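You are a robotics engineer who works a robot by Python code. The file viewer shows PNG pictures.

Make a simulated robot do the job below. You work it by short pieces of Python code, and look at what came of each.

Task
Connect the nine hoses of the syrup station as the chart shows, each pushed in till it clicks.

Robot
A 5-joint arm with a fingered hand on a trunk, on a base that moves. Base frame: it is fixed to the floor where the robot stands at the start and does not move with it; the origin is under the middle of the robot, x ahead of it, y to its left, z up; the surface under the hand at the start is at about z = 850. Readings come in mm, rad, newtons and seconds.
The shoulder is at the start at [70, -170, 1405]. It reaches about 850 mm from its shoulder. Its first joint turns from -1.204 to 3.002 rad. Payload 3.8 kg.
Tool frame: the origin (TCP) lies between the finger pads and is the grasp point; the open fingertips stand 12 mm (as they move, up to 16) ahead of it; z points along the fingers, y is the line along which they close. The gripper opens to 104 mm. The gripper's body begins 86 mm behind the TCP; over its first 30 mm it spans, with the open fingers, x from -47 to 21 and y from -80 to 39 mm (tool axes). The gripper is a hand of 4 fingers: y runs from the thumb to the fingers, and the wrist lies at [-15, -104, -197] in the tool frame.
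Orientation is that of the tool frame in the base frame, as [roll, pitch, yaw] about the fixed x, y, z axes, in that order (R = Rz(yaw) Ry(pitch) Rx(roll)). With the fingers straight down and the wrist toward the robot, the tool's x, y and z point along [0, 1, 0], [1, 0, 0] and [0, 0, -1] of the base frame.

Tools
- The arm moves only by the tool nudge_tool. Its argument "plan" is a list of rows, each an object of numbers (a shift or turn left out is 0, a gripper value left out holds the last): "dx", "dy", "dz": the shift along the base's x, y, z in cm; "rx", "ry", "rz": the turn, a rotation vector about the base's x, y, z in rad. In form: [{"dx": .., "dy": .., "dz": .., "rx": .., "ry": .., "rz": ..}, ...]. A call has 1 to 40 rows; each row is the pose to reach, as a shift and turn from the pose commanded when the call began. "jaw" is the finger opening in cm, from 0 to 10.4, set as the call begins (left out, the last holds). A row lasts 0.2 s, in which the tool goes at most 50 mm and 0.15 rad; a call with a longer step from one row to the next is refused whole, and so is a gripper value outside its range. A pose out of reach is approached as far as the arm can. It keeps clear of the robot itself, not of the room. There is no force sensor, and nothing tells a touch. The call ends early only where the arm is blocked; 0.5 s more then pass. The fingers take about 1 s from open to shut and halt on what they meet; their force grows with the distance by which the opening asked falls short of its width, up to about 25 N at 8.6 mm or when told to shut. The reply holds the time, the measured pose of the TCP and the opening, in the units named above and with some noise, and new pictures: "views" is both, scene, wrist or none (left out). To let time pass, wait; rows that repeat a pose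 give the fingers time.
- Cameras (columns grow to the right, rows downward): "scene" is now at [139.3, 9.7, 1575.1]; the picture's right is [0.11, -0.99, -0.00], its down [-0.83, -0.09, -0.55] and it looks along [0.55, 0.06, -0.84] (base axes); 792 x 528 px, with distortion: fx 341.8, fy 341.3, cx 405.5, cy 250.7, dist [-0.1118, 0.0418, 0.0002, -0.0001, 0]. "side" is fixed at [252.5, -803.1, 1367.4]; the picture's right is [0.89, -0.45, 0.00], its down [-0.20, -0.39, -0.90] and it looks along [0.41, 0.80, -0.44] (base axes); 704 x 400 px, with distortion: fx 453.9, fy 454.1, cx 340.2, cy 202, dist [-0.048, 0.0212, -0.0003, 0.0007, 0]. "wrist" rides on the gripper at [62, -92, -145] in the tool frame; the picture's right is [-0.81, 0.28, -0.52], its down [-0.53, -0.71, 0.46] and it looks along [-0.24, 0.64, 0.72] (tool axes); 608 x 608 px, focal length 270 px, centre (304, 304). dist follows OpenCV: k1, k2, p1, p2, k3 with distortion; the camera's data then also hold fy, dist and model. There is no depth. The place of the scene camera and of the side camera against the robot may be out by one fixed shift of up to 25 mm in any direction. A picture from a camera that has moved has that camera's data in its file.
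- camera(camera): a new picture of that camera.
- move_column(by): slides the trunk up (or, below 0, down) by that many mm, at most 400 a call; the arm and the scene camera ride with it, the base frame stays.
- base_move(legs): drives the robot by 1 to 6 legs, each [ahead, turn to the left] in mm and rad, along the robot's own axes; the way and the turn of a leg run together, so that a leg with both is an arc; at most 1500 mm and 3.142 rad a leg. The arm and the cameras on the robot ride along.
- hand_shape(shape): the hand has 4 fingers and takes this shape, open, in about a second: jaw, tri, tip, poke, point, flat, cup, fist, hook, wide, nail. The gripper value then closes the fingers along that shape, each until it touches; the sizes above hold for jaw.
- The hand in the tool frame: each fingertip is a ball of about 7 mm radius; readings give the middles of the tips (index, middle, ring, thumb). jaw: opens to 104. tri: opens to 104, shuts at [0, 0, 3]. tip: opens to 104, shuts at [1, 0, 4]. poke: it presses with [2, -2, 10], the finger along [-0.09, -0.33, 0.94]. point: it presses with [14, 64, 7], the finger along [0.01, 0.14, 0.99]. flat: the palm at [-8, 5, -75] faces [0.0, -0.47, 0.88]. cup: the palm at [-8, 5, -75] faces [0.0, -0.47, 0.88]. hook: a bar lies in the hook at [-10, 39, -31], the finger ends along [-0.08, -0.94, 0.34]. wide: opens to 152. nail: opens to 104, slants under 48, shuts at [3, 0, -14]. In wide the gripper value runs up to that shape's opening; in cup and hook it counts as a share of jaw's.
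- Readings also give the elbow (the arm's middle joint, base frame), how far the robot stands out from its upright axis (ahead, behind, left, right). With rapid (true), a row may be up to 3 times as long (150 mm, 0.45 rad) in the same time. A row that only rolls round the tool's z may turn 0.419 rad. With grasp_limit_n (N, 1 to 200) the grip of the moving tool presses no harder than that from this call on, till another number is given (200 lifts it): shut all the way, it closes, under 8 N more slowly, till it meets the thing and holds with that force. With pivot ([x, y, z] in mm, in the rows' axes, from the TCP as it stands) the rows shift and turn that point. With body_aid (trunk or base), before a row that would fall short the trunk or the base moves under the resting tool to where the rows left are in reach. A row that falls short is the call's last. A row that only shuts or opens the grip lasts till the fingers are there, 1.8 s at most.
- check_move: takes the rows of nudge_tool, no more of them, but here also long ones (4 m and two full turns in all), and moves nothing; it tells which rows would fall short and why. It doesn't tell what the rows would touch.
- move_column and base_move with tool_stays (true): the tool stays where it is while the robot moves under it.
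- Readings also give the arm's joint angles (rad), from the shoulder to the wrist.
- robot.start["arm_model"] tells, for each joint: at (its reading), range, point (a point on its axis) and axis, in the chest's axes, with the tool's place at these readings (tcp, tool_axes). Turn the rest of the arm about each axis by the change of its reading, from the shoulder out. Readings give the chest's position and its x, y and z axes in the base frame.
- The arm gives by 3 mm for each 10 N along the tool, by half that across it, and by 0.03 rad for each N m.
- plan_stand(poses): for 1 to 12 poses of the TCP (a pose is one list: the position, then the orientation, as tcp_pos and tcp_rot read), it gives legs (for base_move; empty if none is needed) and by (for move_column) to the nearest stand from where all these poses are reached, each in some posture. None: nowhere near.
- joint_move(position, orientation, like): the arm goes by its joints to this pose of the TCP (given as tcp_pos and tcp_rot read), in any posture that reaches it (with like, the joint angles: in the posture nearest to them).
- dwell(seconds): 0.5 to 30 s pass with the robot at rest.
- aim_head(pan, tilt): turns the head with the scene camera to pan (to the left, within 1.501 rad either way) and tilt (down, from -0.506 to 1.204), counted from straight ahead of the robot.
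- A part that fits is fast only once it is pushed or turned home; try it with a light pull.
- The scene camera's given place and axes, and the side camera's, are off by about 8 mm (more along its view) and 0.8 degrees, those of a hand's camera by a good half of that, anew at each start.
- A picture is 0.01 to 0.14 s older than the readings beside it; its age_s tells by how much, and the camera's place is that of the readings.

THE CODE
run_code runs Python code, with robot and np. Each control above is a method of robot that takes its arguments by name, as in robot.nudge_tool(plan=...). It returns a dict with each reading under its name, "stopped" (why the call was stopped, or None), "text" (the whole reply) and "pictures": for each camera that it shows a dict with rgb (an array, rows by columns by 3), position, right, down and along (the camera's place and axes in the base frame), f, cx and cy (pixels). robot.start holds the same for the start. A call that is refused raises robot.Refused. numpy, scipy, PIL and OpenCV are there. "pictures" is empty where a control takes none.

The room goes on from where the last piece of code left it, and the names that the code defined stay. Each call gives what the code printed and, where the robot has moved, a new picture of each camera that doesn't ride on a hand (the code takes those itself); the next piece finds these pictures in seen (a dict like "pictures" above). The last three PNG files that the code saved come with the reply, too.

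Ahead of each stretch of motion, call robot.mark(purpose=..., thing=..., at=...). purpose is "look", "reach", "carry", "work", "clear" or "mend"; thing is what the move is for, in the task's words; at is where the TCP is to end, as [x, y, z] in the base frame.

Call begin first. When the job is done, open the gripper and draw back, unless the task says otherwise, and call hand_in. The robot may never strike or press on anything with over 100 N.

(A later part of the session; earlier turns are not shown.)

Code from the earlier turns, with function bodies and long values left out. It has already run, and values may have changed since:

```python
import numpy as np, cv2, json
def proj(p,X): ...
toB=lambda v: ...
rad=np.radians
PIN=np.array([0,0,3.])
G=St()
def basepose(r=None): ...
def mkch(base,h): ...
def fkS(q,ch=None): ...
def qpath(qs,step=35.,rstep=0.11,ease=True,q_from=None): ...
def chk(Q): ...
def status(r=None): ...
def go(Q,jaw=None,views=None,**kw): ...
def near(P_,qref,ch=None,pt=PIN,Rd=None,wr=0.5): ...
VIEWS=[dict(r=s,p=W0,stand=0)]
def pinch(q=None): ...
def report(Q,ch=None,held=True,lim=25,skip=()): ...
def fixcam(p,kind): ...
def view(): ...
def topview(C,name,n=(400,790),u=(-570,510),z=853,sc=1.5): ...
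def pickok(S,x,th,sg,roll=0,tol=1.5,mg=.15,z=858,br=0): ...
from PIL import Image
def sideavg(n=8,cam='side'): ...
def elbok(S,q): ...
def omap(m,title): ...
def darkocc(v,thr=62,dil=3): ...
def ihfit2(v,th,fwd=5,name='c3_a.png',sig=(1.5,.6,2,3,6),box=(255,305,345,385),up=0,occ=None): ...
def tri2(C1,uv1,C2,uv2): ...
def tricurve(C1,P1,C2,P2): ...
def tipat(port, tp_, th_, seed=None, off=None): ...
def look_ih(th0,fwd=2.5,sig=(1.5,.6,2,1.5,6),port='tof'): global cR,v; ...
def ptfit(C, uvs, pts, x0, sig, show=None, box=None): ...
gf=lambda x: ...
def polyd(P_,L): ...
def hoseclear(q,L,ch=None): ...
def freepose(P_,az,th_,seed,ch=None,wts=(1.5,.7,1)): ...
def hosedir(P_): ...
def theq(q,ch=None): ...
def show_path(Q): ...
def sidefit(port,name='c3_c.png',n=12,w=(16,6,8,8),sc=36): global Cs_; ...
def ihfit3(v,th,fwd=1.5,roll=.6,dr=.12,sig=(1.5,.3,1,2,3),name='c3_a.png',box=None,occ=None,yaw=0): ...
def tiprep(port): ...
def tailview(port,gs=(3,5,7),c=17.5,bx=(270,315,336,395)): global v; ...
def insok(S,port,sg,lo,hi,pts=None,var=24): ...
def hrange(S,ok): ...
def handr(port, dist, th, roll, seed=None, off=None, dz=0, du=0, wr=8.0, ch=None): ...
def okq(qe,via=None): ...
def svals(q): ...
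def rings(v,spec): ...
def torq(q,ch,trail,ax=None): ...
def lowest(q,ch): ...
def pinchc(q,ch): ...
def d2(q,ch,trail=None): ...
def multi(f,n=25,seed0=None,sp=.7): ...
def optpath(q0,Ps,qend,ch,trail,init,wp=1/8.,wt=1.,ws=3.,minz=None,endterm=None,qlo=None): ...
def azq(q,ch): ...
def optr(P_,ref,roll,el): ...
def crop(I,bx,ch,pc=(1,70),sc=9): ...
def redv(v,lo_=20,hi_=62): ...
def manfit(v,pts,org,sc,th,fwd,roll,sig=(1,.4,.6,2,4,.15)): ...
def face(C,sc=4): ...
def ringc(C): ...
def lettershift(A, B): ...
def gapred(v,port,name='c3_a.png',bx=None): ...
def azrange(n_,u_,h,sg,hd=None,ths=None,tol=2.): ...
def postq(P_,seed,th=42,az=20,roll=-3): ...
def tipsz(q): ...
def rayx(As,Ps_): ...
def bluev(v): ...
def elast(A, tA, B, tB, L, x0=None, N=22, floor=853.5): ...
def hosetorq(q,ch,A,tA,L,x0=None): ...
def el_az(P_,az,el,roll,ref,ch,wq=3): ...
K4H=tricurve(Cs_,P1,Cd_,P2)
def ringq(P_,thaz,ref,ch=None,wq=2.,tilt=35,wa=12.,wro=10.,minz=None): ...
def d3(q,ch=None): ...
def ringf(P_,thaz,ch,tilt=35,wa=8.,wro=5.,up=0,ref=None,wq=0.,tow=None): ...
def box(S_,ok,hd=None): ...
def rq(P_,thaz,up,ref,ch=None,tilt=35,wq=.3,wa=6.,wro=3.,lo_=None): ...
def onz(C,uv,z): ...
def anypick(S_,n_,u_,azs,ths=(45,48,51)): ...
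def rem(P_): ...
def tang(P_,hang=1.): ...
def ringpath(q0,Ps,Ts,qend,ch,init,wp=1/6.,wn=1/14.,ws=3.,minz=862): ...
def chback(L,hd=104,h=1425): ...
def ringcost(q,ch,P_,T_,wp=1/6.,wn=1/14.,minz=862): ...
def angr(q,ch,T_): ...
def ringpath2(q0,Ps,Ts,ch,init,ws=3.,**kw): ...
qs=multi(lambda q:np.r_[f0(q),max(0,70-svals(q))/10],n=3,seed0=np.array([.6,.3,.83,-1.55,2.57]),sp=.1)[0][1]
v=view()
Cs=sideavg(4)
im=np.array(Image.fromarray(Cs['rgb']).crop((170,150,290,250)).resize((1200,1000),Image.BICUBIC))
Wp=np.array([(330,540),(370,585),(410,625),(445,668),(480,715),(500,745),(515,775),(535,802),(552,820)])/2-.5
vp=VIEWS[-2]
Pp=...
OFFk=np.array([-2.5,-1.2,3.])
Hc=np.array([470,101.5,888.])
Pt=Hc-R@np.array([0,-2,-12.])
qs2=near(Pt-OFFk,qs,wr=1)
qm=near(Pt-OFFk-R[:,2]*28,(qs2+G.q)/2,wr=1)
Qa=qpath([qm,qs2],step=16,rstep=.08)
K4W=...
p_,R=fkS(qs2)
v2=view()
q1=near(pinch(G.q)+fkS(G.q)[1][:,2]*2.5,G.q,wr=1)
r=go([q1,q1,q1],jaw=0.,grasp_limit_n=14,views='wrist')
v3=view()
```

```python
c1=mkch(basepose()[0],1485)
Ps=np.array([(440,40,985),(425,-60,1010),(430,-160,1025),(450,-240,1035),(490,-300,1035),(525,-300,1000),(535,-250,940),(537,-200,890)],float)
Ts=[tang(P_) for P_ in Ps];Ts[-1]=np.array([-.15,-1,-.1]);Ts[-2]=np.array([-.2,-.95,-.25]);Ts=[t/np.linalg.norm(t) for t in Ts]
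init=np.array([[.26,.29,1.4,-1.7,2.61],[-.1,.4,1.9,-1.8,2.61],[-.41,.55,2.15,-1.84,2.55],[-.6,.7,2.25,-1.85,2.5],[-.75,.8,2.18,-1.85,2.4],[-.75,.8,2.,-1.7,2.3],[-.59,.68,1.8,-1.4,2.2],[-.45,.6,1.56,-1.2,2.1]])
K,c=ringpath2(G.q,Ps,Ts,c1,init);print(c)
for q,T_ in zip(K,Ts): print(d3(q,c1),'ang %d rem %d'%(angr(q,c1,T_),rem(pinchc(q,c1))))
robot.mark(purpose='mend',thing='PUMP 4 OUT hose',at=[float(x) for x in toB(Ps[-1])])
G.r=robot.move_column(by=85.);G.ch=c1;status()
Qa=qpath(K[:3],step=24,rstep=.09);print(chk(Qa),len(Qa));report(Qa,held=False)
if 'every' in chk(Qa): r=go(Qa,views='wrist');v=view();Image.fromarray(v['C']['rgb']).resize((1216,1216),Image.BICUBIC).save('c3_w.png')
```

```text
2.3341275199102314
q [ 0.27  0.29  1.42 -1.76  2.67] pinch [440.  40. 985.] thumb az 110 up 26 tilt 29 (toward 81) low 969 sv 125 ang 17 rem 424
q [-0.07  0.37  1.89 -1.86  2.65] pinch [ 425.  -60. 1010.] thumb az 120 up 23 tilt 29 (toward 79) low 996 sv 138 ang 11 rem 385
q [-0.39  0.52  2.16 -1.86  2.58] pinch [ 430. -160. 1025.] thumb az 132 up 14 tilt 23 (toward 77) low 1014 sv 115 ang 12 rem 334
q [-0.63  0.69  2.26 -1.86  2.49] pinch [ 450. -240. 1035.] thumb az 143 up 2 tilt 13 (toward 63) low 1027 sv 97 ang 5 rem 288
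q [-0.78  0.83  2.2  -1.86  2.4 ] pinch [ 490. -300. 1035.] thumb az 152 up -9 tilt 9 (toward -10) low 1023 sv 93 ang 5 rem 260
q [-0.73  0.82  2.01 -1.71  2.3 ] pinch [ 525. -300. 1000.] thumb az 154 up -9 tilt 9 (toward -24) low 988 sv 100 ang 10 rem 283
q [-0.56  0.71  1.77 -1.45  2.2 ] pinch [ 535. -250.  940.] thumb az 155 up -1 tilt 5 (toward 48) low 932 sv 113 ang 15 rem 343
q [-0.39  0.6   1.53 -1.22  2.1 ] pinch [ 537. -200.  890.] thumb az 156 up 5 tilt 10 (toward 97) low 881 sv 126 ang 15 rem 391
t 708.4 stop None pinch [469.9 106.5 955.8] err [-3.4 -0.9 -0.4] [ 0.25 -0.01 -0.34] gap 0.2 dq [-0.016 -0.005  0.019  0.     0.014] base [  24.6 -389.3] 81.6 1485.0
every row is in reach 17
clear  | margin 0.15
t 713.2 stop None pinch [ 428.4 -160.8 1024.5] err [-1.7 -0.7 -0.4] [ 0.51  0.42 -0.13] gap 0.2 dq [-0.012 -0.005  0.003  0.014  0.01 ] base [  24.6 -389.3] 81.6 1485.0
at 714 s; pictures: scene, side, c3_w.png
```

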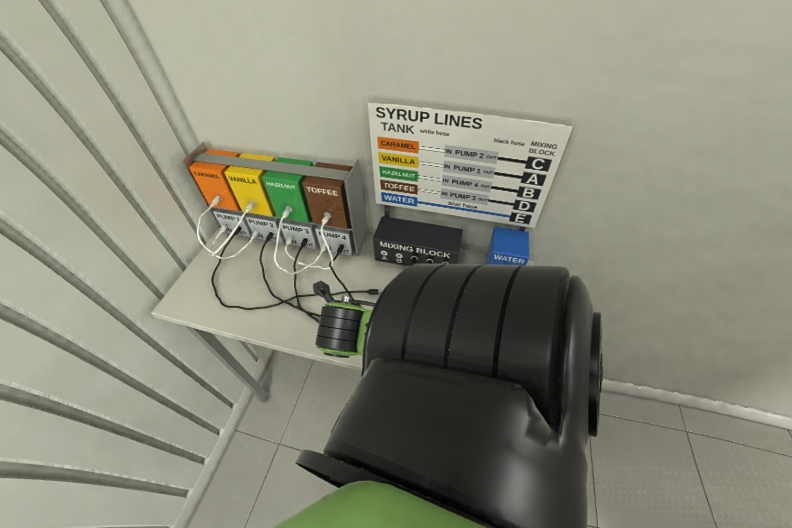

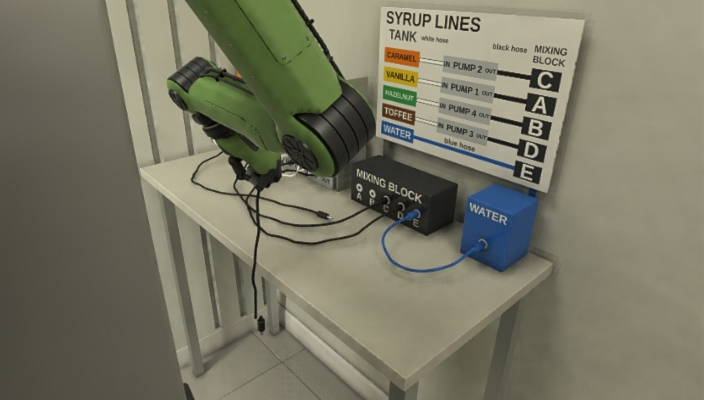

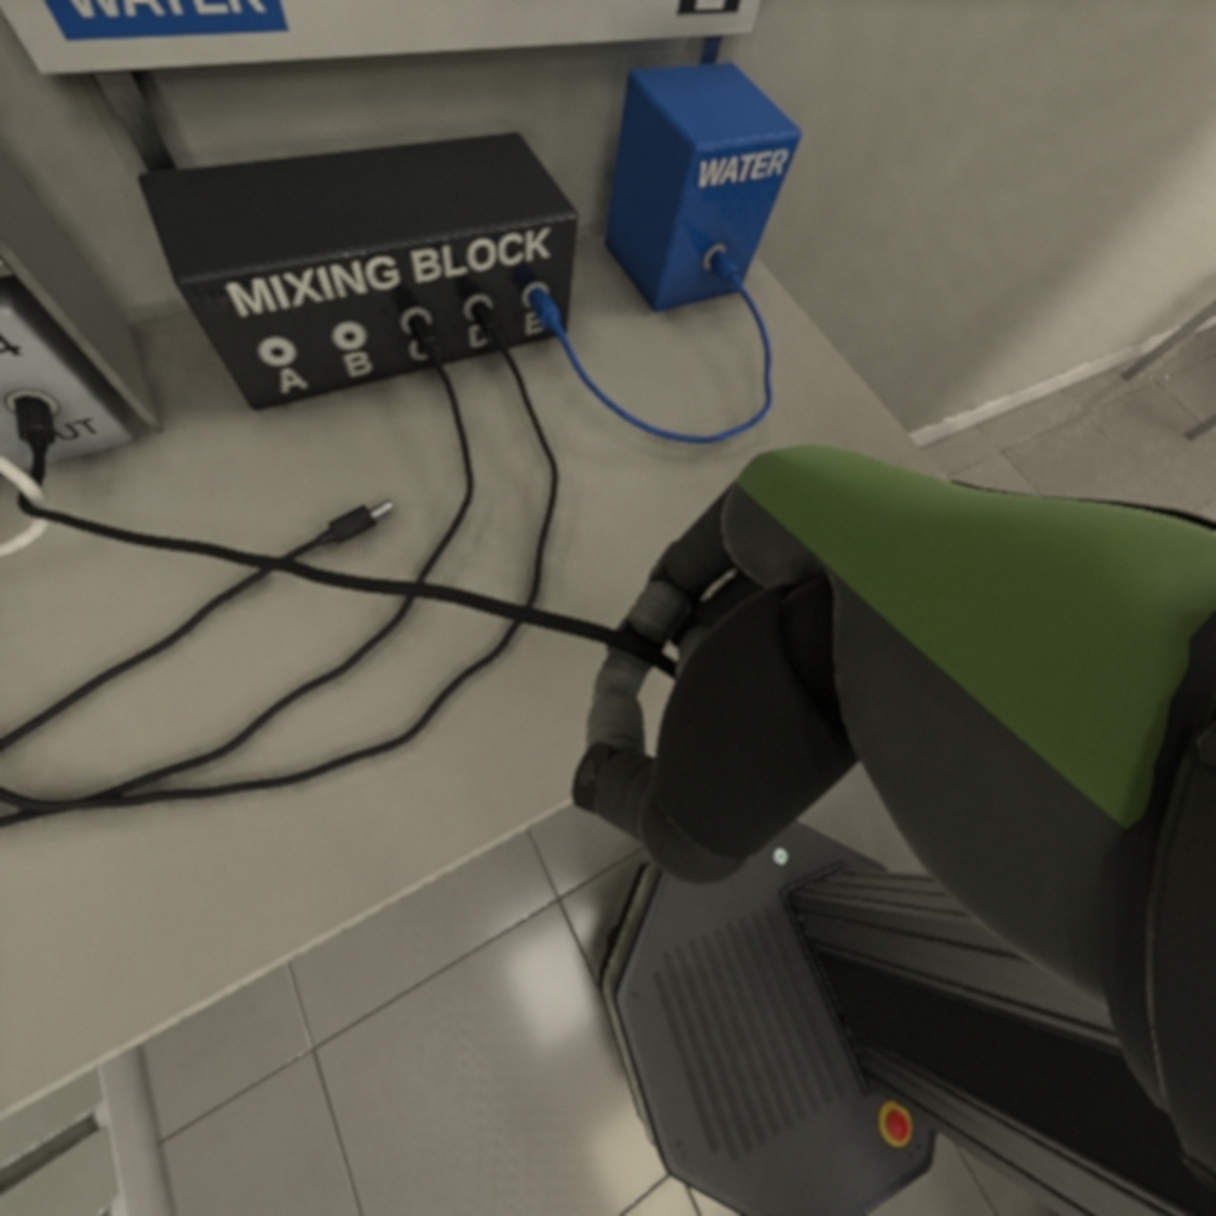

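```python
ims=[]
for i in range(3):
    p=robot.camera(camera='side')['pictures']['side'];ims.append(np.array(Image.fromarray(p['rgb']).crop((225,150,305,350)).resize((400,1000),Image.BICUBIC)))
Image.fromarray(np.hstack(ims)).save('c3_side.png')
Cs=fixcam(p,'D')
for P_ in [(428,-161,1025),(390,-200,720),(380,-210,740),(380,-210,700),(360,-220,740)]: print(P_,proj(Cs,P_).round())
```

```text
(428, -161, 1025) [[255. 178.]]
(390, -200, 720) [[260. 327.]]
(380, -210, 740) [[258. 324.]]
(380, -210, 700) [[260. 339.]]
(360, -220, 740) [[252. 331.]]
at 717 s; pictures: c3_side.png
```

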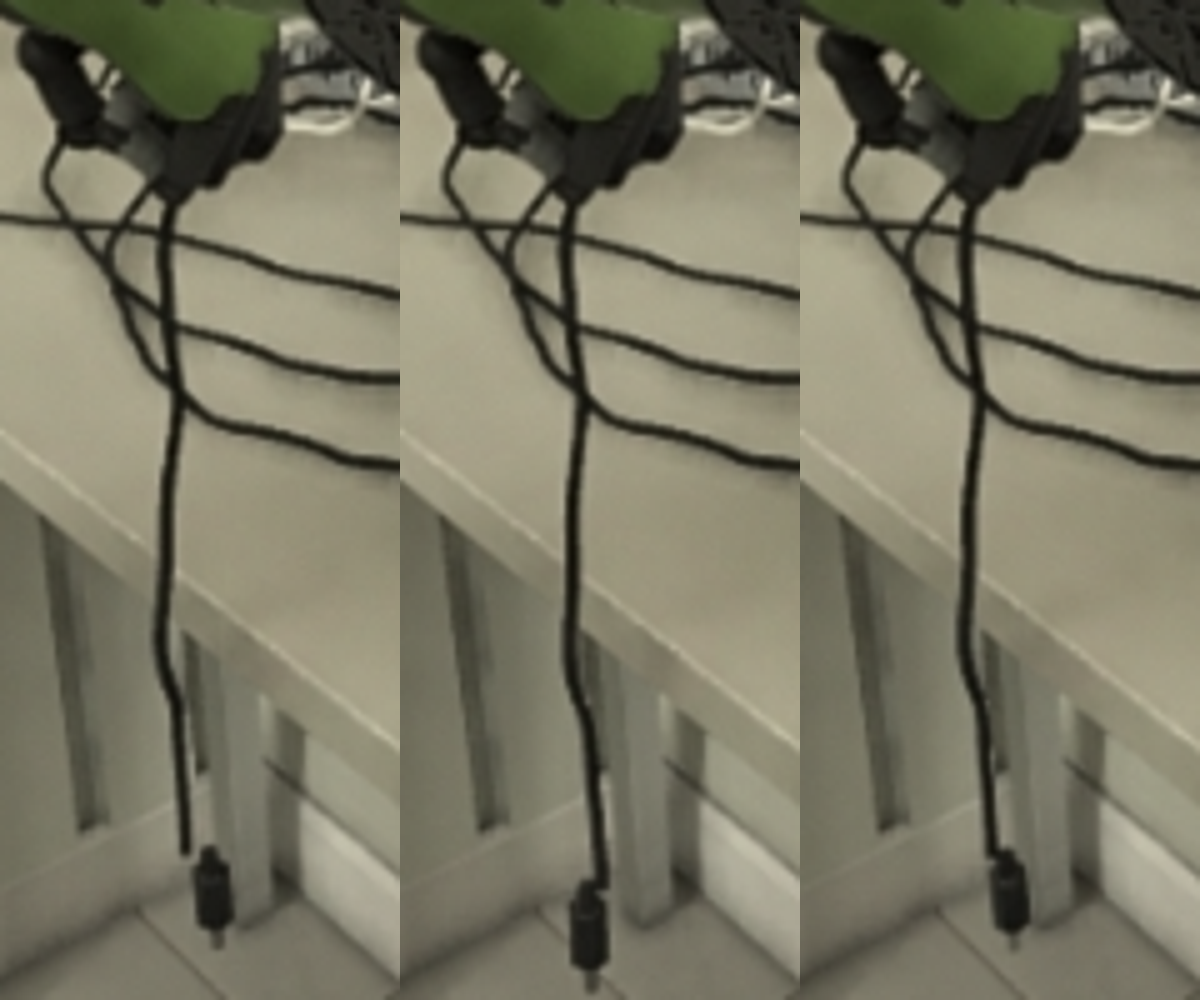

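```python
def ringcost(q,ch,P_,T_,wp=1/6.,wn=1/14.,minz=862,a0=15):
    p_,R=fkS(q,ch);ang=np.degrees(np.arccos(np.clip(-R[:,0]@T_,-1,1)))
    return list((p_+R@PIN-P_)*wp)+[max(0,ang-a0)*wn,max(0,minz-lowest(q,ch))/3,max(0,45-svals(q))/5,max(0,np.degrees(np.arccos(-R[2,2]))-60)/10]
Ps=np.array([(450,-240,1040),(470,-310,1055),(505,-365,1062),(540,-372,1055),(555,-345,1020),(555,-280,960),(550,-225,895)],float)
Ts=[tang(P_) for P_ in Ps];Ts[-1]=np.array([-.15,-1,-.1]);Ts[-2]=np.array([-.2,-.95,-.25]);Ts=[t/np.linalg.norm(t) for t in Ts]
init=np.array([[-.6,.7,2.25,-1.85,2.5],[-.85,.85,2.3,-1.85,2.4],[-.9,.9,2.2,-1.85,2.3],[-.9,.9,2.1,-1.85,2.3],[-.75,.8,2.,-1.7,2.3],[-.59,.68,1.8,-1.4,2.2],[-.45,.6,1.56,-1.2,2.1]])
K,c=ringpath2(G.q,Ps,Ts,G.ch,init,a0=25);print(c)
for q,T_ in zip(K,Ts): print(d3(q),'ang %d rem %d'%(angr(q,G.ch,T_),rem(pinch(q))))
Qa=qpath(K[:4],step=18,rstep=.07);print(chk(Qa),len(Qa));report(Qa,held=False)
```

```text
2.567029324462807
q [-0.65  0.72  2.28 -1.85  2.34] pinch [ 450. -240. 1040.] thumb az 152 up 0 tilt 8 (toward 64) low 1032 sv 94 ang 8 rem 286
q [-0.87  0.91  2.32 -1.86  2.14] pinch [ 470. -310. 1055.] thumb az 171 up -8 tilt 12 (toward -57) low 1044 sv 77 ang 23 rem 236
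q [-0.98  1.    2.23 -1.86  2.02] pinch [ 506. -360. 1054.] thumb az 179 up -12 tilt 26 (toward -64) low 1041 sv 79 ang 33 rem 207
q [-0.98  1.03  2.14 -1.86  2.11] pinch [ 540. -371. 1054.] thumb az 175 up -18 tilt 29 (toward -57) low 1037 sv 84 ang 29 rem 206
q [-0.84  0.94  2.   -1.75  2.15] pinch [ 555. -345. 1020.] thumb az 166 up -16 tilt 21 (toward -53) low 1004 sv 93 ang 22 rem 245
q [-0.61  0.78  1.8  -1.53  2.17] pinch [ 555. -280.  960.] thumb az 157 up -7 tilt 7 (toward -25) low 950 sv 108 ang 18 rem 319
q [-0.41  0.62  1.53 -1.31  2.19] pinch [ 550. -225.  895.] thumb az 150 up 2 tilt 7 (toward 77) low 887 sv 124 ang 21 rem 373
every row is in reach 22
clear  | margin 0.15
at 720 s; pictures: scene, side
```

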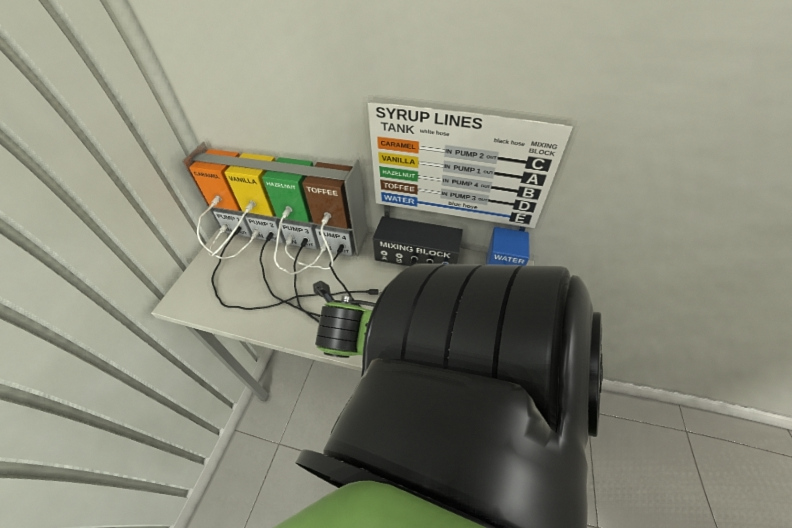

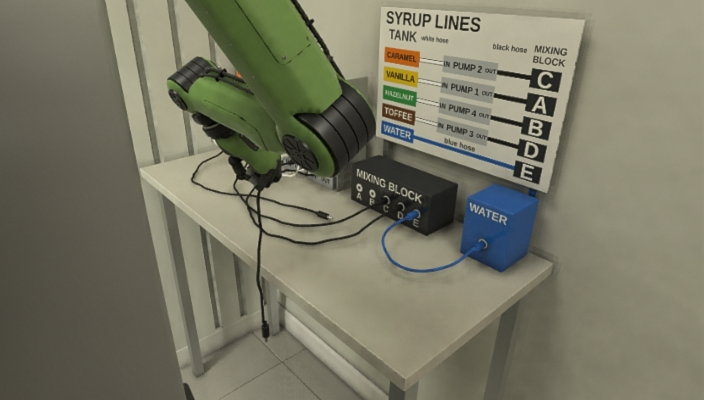

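```python
r=go(Qa,views='wrist');v=view();Image.fromarray(v['C']['rgb']).resize((1216,1216),Image.BICUBIC).save('c3_w.png')
p=robot.camera(camera='side')['pictures']['side'];Image.fromarray(p['rgb']).crop((220,100,560,400)).resize((1360,1200),Image.BICUBIC).save('c3_side.png')
```

```text
t 728.4 stop None pinch [ 538.4 -373.8 1055. ] err [-1.9 -2.4  1.1] [ 0.21  0.21 -0.24] gap 0.2 dq [-0.011 -0.003  0.004  0.007  0.015] base [  24.6 -389.3] 81.6 1485.0
at 730 s; pictures: scene, side, c3_w.png, c3_side.png
```

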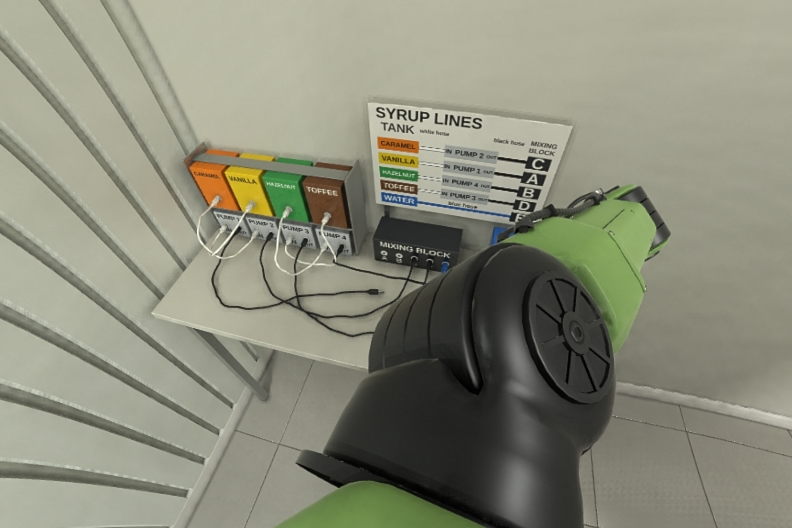

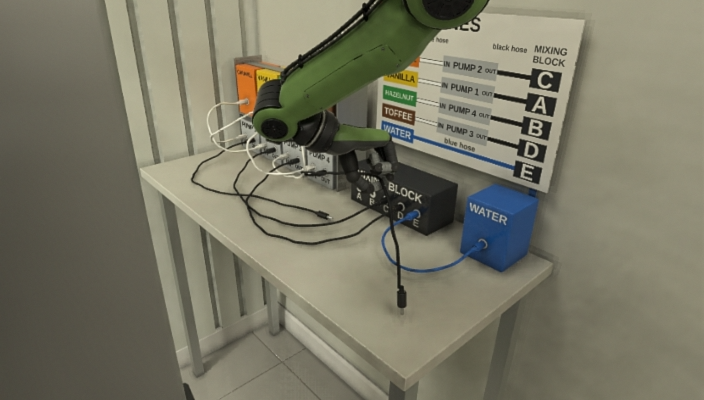

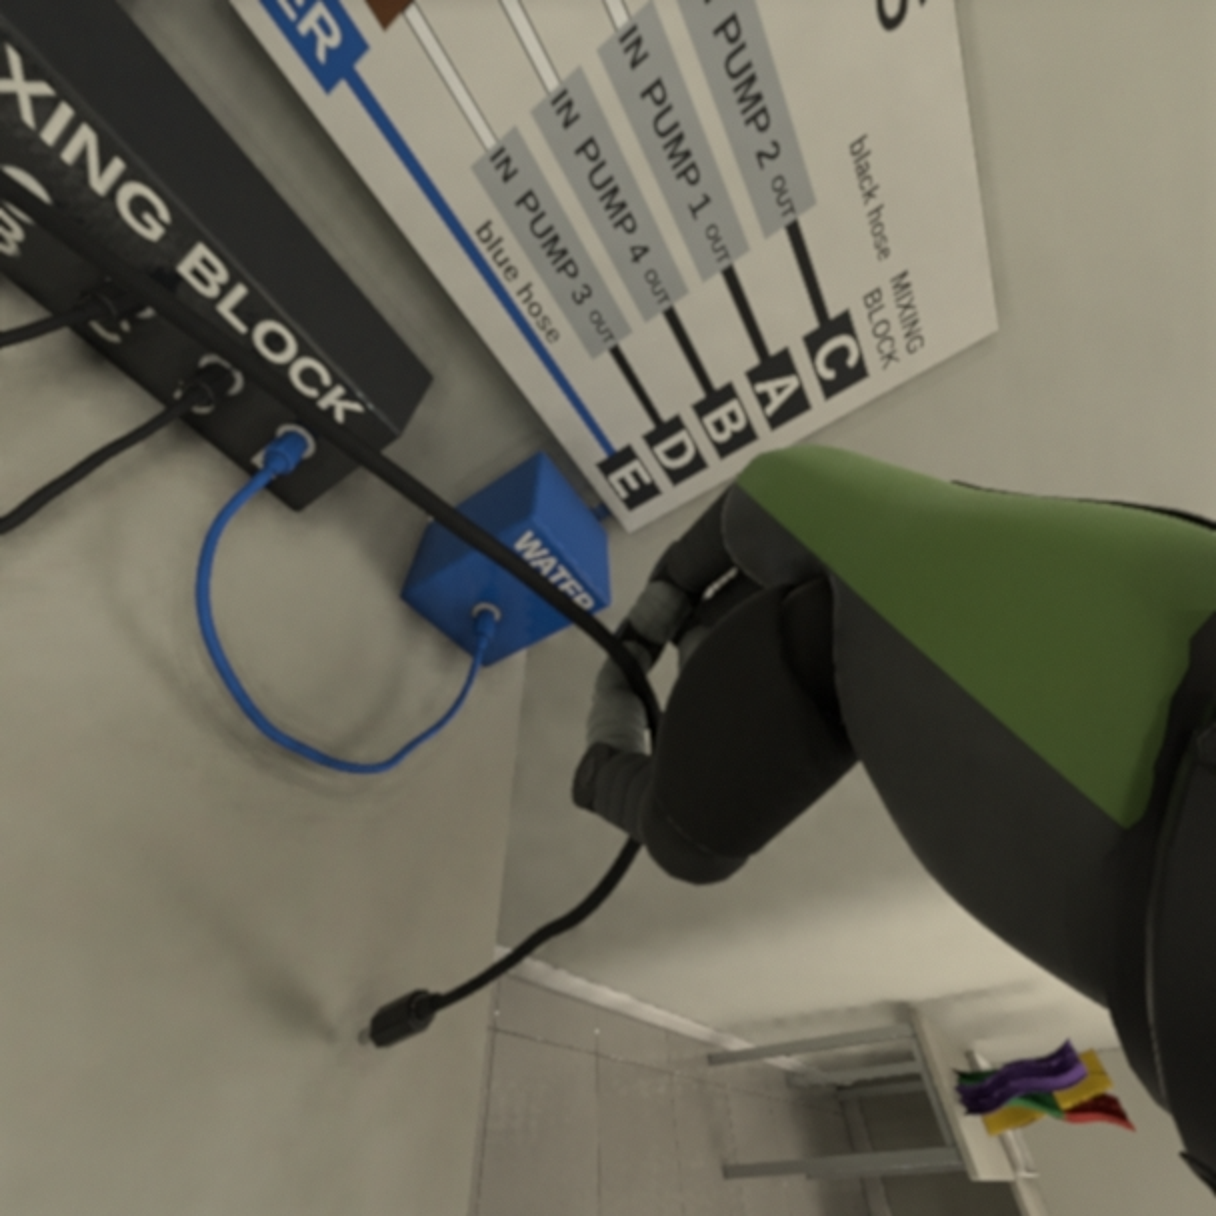

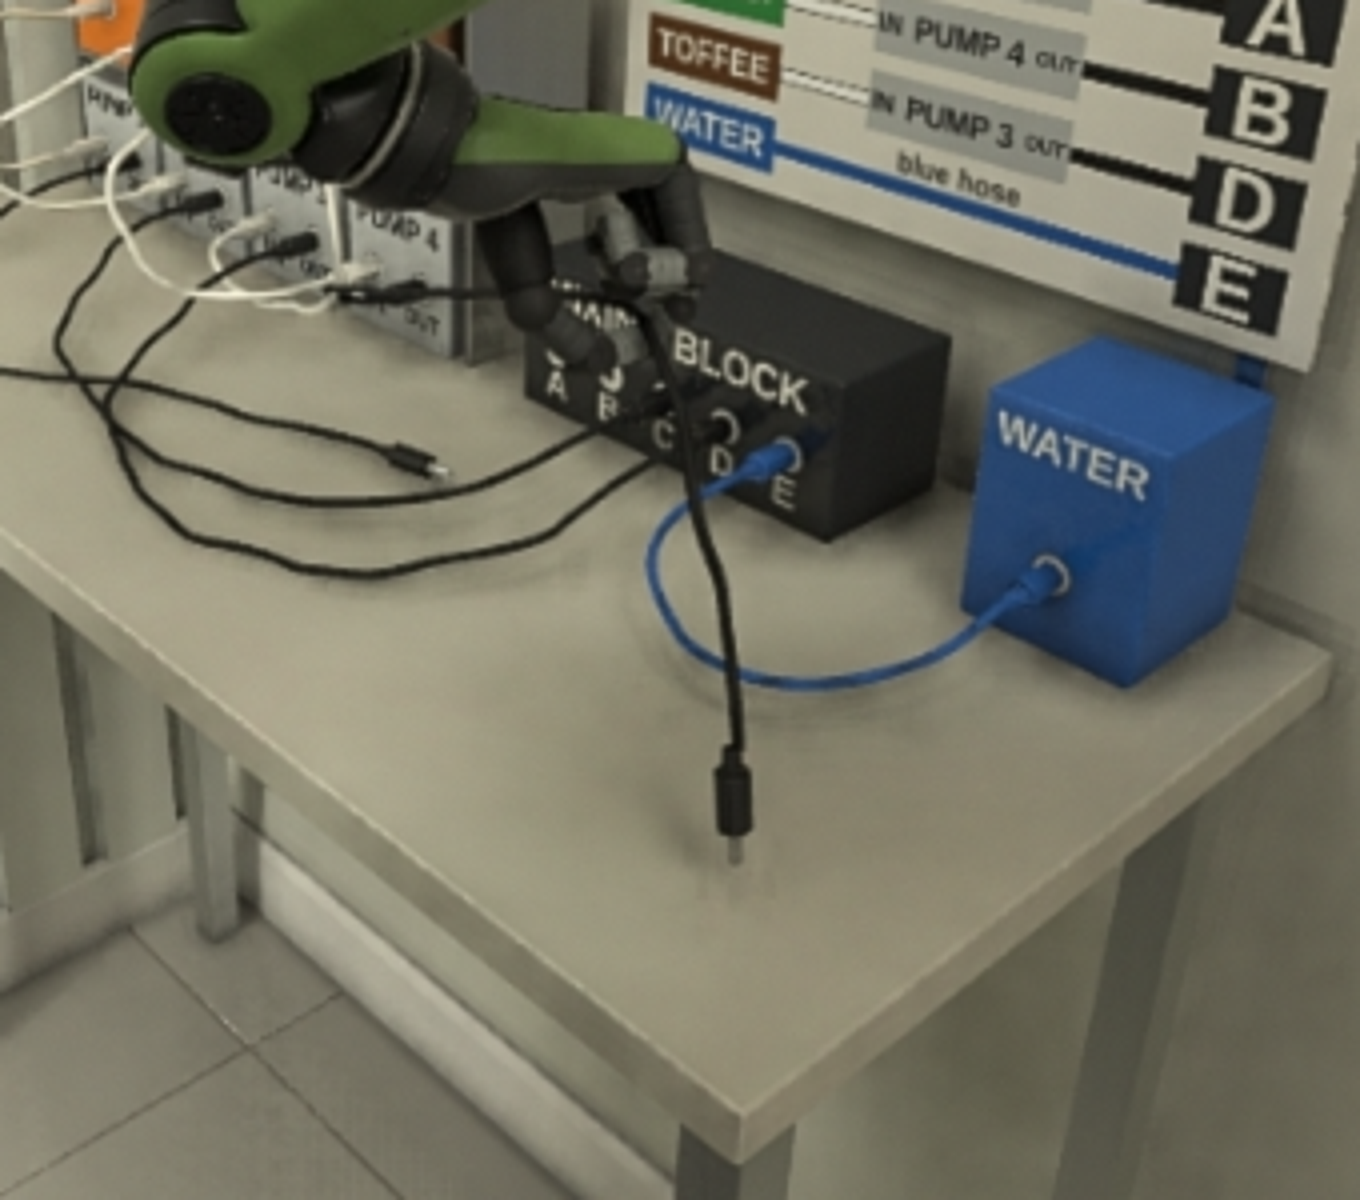

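```python
Cs=fixcam(p,'D');print(tri2(v['C'],np.array([400,1018])/2-.5,Cs,np.array([220+733/4,100+800/4])-.5))
def azres(n_,u_,hd,h,th=48):
    S1=np.array([[24.6,-389.3,rad(hd),h]]);out=[]
    for az in range(-140,-50,2):
        ok,q,res=pickok(S1,np.array([n_,u_,az]),th,-1,roll=-3,tol=2.5,mg=.18)
        if ok[0] and q[0,2]>.55 and elbok(S1,q)[0]: out.append(az)
    return '%d..%d'%(out[0],out[-1]) if out else '-'
for x in [(500,-440),(520,-400),(500,-370),(520,-340)]:
    print(x,[(hd,h,azres(*x,hd,h)) for hd,h in [(81.6,1485),(81.6,1420),(81.6,1360),(92,1425),(104,1425),(104,1450),(112,1450)]])
```

```text
(array([ 503.81, -464.36,  885.22]), np.float64(9.427011436388907))
(500, -440) [(81.6, 1485, '-120..-114'), (81.6, 1420, '-108..-104'), (81.6, 1360, '-'), (92, 1425, '-96..-94'), (104, 1425, '-'), (104, 1450, '-90..-88'), (112, 1450, '-')]
(520, -400) [(81.6, 1485, '-122..-118'), (81.6, 1420, '-'), (81.6, 1360, '-'), (92, 1425, '-94..-92'), (104, 1425, '-84..-82'), (104, 1450, '-88..-84'), (112, 1450, '-82..-80')]
(500, -370) [(81.6, 1485, '-126..-122'), (81.6, 1420, '-'), (81.6, 1360, '-'), (92, 1425, '-98..-94'), (104, 1425, '-86..-82'), (104, 1450, '-88..-86'), (112, 1450, '-82..-80')]
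(520, -340) [(81.6, 1485, '-132..-126'), (81.6, 1420, '-'), (81.6, 1360, '-'), (92, 1425, '-98..-94'), (104, 1425, '-82..-80'), (104, 1450, '-86..-82'), (112, 1450, '-80..-76')]
at 730 s; pictures: none, as the robot has not moved
```

```python
Ps=np.array([(530,-322,1045),(520,-285,1005),(510,-250,955),(503,-222,905),(500,-212,872)],float)
Ts=[tang(P_) for P_ in Ps];Ts[-1]=np.array([0,-1,-.05]);Ts[-2]=np.array([-.05,-.95,-.15]);Ts[-3]=np.array([-.15,-.95,-.25]);Ts=[t/np.linalg.norm(t) for t in Ts]
init=np.array([[-.9,.9,2.1,-1.85,2.2],[-.75,.8,2.,-1.7,2.2],[-.59,.68,1.8,-1.4,2.2],[-.45,.6,1.56,-1.2,2.1],[-.45,.6,1.56,-1.2,2.1]])
K,c=ringpath2(G.q,Ps,Ts,G.ch,init,a0=12,wp=1/3.,minz=858);print(c)
for q,T_ in zip(K,Ts): print(d3(q),'ang %d'%(angr(q,G.ch,T_)))
Qa=qpath(K,step=20,rstep=.07);print(chk(Qa),len(Qa));report(Qa,held=False)
if 'every' in chk(Qa):
    robot.mark(purpose='mend',thing='PUMP 4 OUT hose',at=[float(x) for x in toB(Ps[-1])])
    r=go(Qa,views='wrist');v=view();Image.fromarray(v['C']['rgb']).resize((1216,1216),Image.BICUBIC).save('c3_w.png')
    Cs=sideavg(3);Image.fromarray(topview(Cs,None,n=(380,760),u=(-570,160),sc=2,z=856)).save('c3_top.png')
```

```text
0.5460600990488654
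q [-0.87  0.97  2.15 -1.82  2.24] pinch [ 530. -322. 1045.] thumb az 165 up -15 tilt 17 (toward -42) low 1030 sv 84 ang 15
q [-0.76  0.86  2.05 -1.64  2.21] pinch [ 520. -285. 1005.] thumb az 163 up -7 tilt 7 (toward -25) low 994 sv 91 ang 12
q [-0.64  0.74  1.9  -1.43  2.13] pinch [ 510. -250.  955.] thumb az 164 up 0 tilt 3 (toward 79) low 947 sv 103 ang 13
q [-0.52  0.62  1.71 -1.24  2.02] pinch [ 503. -222.  905.] thumb az 165 up 6 tilt 8 (toward 121) low 896 sv 118 ang 12
q [-0.46  0.56  1.56 -1.11  1.92] pinch [ 500. -212.  872.] thumb az 168 up 8 tilt 10 (toward 133) low 862 sv 127 ang 12
every row is in reach 17
clear table/itip:13@16 table/idip:16@16 table/ttip:17@16 table/tip2:22@16 | margin 0.15
t 737.5 stop None pinch [ 497.  -215.4  872.6] err [-3.1 -3.4  0.5] [ 0.18  0.47 -0.2 ] gap 0.2 dq [-0.008 -0.004  0.002  0.009  0.007] base [  24.6 -389.3] 81.6 1485.0
at 741 s; pictures: scene, side, c3_w.png, c3_top.png
```

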